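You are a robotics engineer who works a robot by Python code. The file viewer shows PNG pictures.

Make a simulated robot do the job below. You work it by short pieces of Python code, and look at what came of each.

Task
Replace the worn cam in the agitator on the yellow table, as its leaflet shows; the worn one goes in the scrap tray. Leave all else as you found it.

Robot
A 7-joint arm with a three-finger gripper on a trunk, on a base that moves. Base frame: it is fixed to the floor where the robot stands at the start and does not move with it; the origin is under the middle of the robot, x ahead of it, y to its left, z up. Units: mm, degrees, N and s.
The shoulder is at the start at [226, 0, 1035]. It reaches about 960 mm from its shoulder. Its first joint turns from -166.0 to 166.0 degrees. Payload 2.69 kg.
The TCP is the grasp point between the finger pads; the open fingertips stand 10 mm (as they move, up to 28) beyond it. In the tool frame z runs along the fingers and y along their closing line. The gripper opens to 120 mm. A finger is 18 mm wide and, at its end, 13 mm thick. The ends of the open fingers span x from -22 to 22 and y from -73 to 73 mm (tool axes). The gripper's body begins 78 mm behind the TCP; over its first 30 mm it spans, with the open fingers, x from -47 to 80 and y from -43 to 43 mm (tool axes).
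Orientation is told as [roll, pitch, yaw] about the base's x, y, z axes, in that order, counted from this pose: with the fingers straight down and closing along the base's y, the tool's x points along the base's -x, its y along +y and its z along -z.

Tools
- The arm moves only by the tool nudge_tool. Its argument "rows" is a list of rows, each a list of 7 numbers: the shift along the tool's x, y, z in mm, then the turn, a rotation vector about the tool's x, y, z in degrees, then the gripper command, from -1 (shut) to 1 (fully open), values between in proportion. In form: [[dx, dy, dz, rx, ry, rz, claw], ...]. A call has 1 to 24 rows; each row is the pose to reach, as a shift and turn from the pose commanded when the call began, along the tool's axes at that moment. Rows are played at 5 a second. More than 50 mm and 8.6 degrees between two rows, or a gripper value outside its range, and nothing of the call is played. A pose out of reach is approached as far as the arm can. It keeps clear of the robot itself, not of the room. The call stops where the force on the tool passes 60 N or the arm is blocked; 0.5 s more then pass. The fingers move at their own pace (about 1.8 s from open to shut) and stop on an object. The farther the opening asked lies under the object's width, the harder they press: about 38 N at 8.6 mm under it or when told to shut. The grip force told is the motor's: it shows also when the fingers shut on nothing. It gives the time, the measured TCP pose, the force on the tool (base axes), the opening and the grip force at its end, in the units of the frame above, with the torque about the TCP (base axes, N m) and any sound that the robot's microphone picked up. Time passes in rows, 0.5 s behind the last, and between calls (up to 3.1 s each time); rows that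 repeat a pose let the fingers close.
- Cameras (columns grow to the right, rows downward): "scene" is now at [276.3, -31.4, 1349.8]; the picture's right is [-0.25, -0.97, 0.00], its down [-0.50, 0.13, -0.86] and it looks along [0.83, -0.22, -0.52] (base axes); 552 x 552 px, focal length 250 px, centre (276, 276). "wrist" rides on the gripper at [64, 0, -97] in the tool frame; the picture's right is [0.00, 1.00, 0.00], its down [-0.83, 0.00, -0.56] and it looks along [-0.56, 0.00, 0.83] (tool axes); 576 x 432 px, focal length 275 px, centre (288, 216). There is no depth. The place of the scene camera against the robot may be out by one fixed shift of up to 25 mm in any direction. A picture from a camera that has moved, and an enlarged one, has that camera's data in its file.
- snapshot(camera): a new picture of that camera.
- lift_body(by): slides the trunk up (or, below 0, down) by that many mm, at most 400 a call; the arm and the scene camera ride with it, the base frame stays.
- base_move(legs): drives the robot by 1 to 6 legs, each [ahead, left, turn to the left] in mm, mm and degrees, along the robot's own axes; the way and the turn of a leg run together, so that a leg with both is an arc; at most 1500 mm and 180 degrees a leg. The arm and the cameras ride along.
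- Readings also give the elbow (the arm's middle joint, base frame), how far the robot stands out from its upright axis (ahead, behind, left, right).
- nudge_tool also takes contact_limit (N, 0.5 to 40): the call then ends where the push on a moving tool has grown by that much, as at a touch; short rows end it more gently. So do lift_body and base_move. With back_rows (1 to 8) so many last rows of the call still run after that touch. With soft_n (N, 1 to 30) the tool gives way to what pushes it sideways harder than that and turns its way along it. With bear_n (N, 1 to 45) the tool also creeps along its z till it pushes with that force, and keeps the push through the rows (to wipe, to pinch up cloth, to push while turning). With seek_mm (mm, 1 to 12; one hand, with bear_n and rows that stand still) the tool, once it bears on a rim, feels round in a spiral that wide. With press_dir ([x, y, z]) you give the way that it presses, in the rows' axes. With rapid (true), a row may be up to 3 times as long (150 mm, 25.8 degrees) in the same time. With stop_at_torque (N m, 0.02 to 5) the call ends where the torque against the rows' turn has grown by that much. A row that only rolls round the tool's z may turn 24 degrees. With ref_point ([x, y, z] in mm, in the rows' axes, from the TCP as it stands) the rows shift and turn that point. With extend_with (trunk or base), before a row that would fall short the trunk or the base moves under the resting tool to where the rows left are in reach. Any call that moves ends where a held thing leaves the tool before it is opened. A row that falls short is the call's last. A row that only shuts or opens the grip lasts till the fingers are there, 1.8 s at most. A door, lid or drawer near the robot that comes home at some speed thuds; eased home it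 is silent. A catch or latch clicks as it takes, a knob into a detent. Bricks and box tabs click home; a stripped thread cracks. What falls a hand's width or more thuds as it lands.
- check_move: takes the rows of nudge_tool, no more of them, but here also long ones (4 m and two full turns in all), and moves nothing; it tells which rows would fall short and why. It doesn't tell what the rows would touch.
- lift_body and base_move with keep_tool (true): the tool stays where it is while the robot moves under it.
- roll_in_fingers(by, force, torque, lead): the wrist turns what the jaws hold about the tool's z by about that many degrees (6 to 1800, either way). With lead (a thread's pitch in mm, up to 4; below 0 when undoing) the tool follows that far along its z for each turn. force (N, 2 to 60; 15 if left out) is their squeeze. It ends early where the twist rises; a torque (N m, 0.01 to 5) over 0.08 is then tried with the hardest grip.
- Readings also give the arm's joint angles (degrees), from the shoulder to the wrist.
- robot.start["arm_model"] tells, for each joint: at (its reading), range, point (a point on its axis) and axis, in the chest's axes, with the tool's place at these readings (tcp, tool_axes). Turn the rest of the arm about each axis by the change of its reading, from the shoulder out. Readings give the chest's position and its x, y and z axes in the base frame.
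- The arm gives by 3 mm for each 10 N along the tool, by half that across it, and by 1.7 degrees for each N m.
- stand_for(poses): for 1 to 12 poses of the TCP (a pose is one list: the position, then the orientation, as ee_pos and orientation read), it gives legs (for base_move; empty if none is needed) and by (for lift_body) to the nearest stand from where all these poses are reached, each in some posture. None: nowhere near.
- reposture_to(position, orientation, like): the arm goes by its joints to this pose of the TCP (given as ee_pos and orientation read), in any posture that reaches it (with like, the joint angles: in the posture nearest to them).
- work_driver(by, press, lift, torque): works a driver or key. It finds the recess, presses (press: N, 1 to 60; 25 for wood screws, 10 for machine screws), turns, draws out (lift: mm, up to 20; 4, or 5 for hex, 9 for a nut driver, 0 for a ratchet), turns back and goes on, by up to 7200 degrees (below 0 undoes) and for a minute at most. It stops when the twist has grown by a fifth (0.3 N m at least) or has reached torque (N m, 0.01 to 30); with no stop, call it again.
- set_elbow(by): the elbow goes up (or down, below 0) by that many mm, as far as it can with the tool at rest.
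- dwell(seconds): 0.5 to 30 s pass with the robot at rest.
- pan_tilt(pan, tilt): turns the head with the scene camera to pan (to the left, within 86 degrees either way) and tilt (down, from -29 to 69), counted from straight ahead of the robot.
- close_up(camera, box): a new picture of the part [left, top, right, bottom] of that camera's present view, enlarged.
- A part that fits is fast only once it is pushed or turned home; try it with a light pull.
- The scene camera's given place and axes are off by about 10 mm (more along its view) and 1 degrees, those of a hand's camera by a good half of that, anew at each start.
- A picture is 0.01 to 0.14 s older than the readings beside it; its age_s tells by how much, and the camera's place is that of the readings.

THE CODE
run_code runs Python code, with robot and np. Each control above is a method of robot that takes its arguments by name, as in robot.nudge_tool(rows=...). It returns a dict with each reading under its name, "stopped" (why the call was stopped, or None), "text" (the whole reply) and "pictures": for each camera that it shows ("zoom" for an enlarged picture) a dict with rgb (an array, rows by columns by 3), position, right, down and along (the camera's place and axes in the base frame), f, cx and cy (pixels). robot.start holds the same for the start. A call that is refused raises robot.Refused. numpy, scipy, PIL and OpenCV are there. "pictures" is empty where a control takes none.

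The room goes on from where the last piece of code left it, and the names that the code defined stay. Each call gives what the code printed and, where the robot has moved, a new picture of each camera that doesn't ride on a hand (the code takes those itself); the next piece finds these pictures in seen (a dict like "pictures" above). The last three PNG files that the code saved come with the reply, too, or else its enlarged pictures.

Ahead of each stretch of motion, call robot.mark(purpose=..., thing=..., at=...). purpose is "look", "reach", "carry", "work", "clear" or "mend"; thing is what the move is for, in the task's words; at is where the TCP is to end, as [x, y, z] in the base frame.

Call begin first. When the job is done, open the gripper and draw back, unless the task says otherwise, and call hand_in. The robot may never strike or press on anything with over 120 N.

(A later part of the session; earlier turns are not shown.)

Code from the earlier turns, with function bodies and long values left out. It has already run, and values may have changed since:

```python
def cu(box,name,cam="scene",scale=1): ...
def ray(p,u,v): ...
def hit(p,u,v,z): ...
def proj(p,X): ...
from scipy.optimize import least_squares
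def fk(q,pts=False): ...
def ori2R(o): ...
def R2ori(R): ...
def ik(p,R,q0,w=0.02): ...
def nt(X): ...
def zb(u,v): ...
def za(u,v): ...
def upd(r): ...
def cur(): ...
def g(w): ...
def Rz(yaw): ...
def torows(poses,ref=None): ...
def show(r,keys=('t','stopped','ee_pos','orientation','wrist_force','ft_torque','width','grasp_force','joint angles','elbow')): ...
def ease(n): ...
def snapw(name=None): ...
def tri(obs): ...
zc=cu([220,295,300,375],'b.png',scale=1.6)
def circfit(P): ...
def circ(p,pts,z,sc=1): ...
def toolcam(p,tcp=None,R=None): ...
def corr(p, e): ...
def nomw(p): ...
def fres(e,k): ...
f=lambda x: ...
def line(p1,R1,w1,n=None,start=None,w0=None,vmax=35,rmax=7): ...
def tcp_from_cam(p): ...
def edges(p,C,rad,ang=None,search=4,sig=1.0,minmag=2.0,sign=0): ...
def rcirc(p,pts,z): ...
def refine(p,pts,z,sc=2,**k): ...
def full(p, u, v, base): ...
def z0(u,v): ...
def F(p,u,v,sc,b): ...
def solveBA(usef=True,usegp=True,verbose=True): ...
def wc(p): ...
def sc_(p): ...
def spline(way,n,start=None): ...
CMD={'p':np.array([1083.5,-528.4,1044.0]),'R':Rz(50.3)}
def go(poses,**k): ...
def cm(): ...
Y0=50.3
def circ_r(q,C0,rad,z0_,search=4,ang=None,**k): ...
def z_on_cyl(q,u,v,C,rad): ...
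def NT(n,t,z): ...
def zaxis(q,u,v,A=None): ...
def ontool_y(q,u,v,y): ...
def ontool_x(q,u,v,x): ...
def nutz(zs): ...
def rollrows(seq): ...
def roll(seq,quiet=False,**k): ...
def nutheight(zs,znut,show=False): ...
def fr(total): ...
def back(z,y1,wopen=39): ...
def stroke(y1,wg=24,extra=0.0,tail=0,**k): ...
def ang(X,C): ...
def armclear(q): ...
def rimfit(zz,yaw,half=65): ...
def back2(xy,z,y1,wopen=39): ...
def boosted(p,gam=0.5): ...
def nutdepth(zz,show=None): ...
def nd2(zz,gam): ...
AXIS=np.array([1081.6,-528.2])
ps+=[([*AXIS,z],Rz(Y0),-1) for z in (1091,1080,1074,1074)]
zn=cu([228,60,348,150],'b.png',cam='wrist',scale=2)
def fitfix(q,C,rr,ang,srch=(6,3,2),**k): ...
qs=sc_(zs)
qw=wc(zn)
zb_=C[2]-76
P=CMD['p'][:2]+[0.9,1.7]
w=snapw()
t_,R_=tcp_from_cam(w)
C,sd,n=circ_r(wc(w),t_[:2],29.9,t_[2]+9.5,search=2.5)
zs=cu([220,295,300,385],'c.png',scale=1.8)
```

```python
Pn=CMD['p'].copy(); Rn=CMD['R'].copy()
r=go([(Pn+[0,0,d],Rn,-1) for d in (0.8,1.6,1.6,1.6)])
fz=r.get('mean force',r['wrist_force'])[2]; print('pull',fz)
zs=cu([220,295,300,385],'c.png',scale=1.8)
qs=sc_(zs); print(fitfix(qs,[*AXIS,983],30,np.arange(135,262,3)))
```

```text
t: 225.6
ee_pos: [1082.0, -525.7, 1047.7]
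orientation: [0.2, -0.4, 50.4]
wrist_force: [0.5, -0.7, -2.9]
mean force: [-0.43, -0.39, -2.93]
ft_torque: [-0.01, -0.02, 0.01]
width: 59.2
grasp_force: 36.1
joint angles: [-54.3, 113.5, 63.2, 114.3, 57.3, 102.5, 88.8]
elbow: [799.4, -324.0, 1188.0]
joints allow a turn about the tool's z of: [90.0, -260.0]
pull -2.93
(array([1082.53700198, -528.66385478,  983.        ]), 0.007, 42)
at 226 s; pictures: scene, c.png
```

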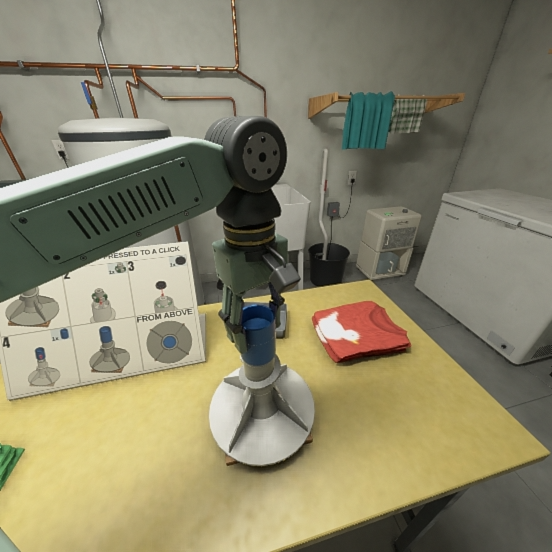

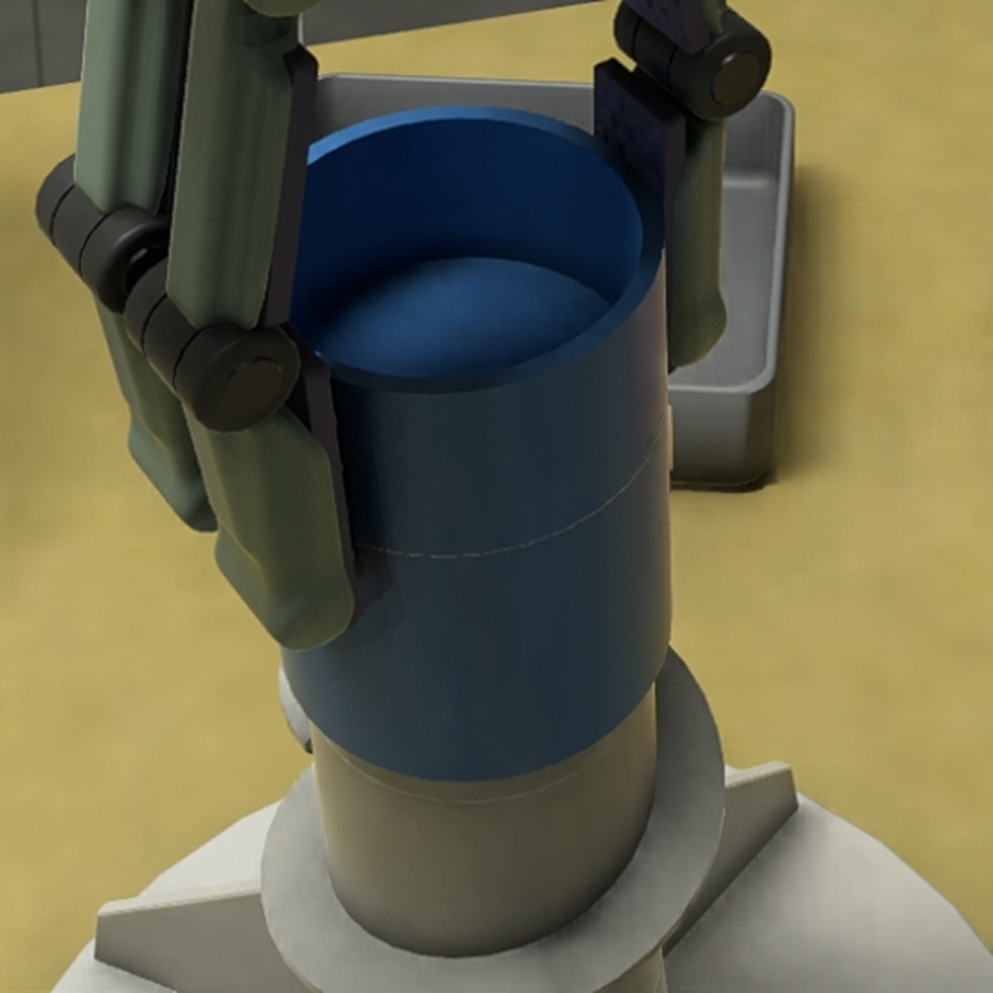

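```python
Pn=CMD['p'].copy(); Rn=CMD['R'].copy()
end=NT(620,850,1150)
robot.mark(purpose="clear",thing="blue cup",at=end.tolist())
ps=[(Pn,Rn,g(85))]+spline([(Pn+[0,0,55],Rn,120),(NT(680,945,1140),Rz(53),120),(end,Rz(62),120)],9,start=(Pn,Rn))
r=go(ps+[ps[-1]]*1)
zs=cu([195,285,335,475],'c.png',scale=1.8)
w=snapw('a.png')
z2=cu([220,295,300,375],'b.png',scale=1.6); print(fitfix(sc_(z2),[*AXIS,983],30,np.arange(135,262,3)))
```

```text
t: 228.5
ee_pos: [959.0, -462.7, 1151.0]
orientation: [-0.1, 0.3, 61.3]
wrist_force: [0.4, -0.7, -0.1]
ft_torque: [0.01, 0.0, 0.01]
width: 119.9
grasp_force: 0.1
joint angles: [-76.1, 115.4, 44.7, 112.4, 44.5, 115.4, 89.3]
elbow: [673.1, -332.8, 1207.9]
out of reach, approached as far as the arm can: row 10 (row 10: the arm would meet the robot's body; short by 12.0 mm and 1.0 degrees)
joints allow a turn about the tool's z of: [80.0, 0.0]
(array([1082.55342262, -528.63050852,  983.        ]), 0.005, 43)
at 229 s; pictures: scene, c.png, a.png, b.png
```

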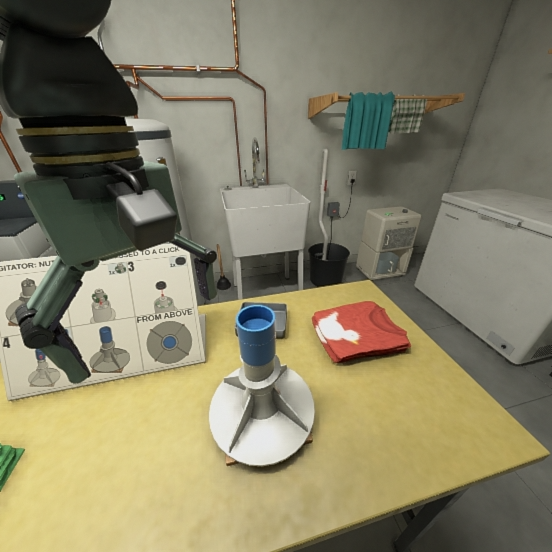

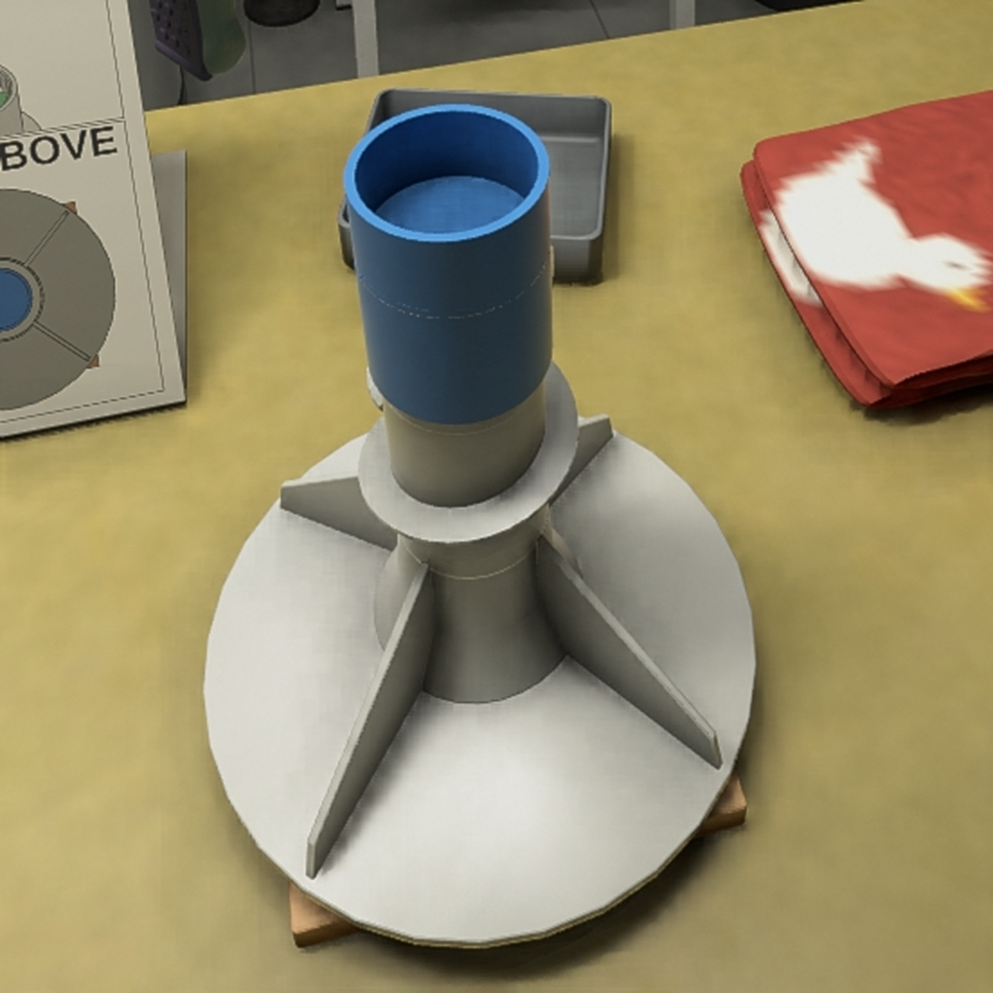

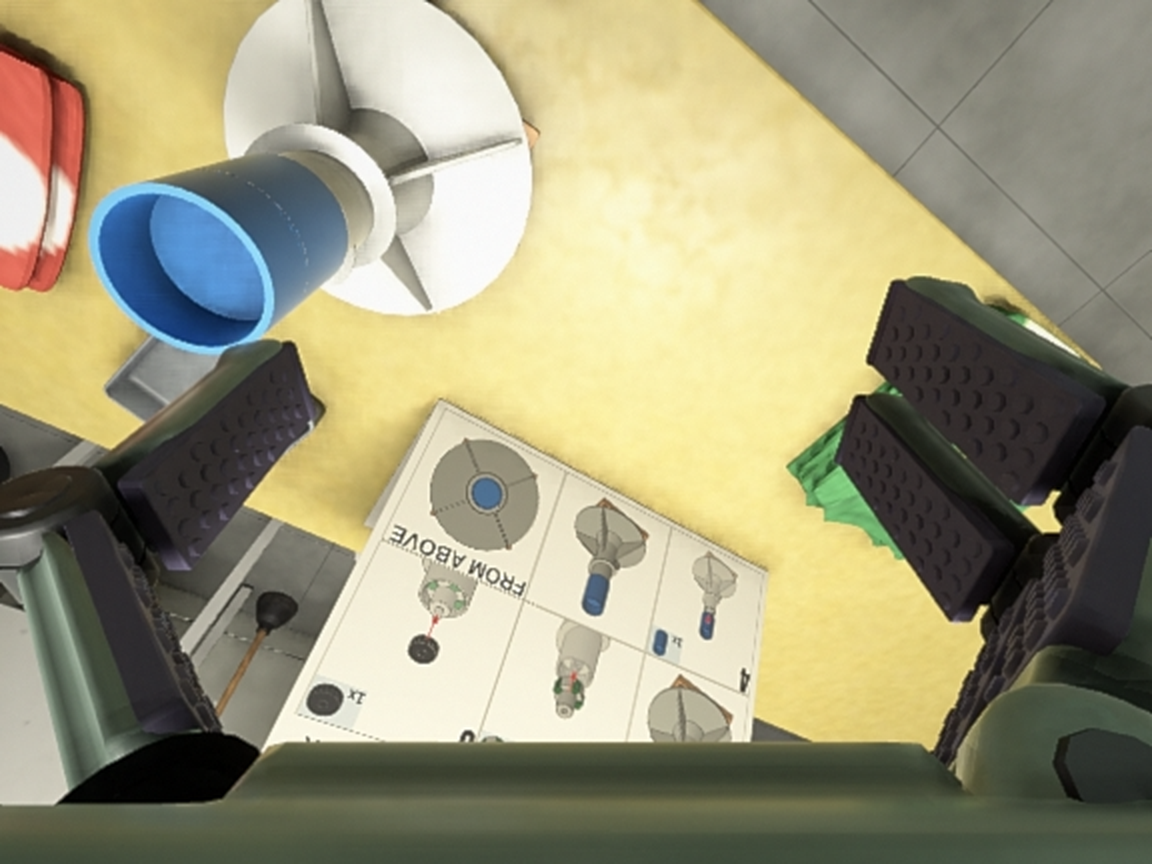

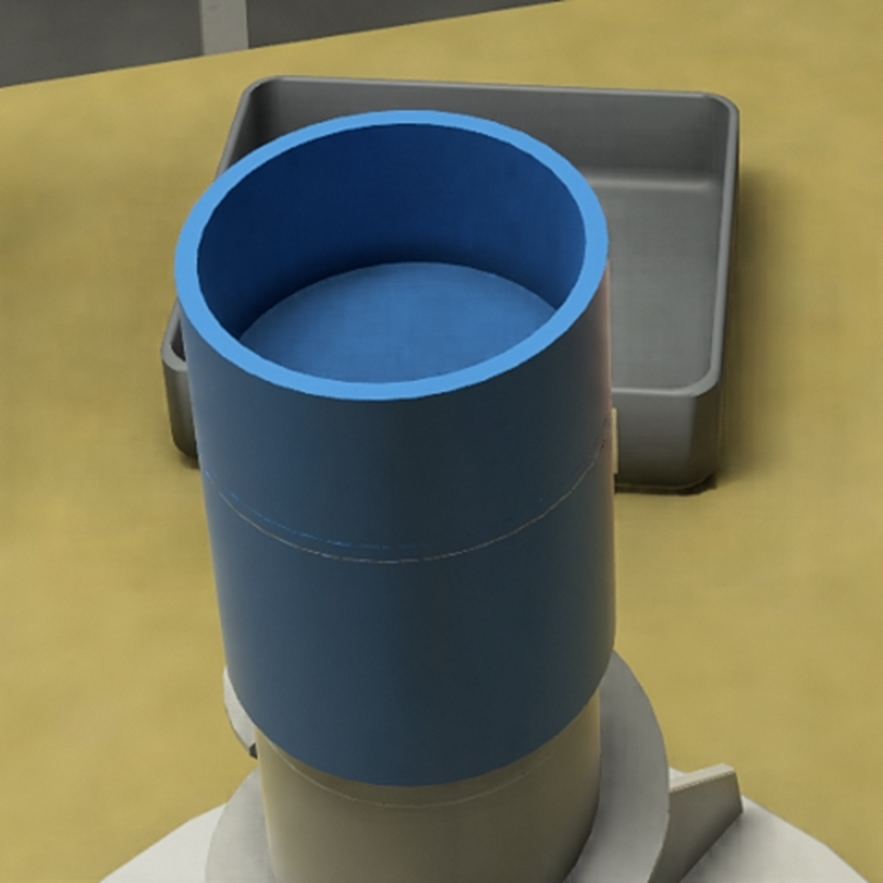

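Request:
hand_in()

```text
Handed in.
```

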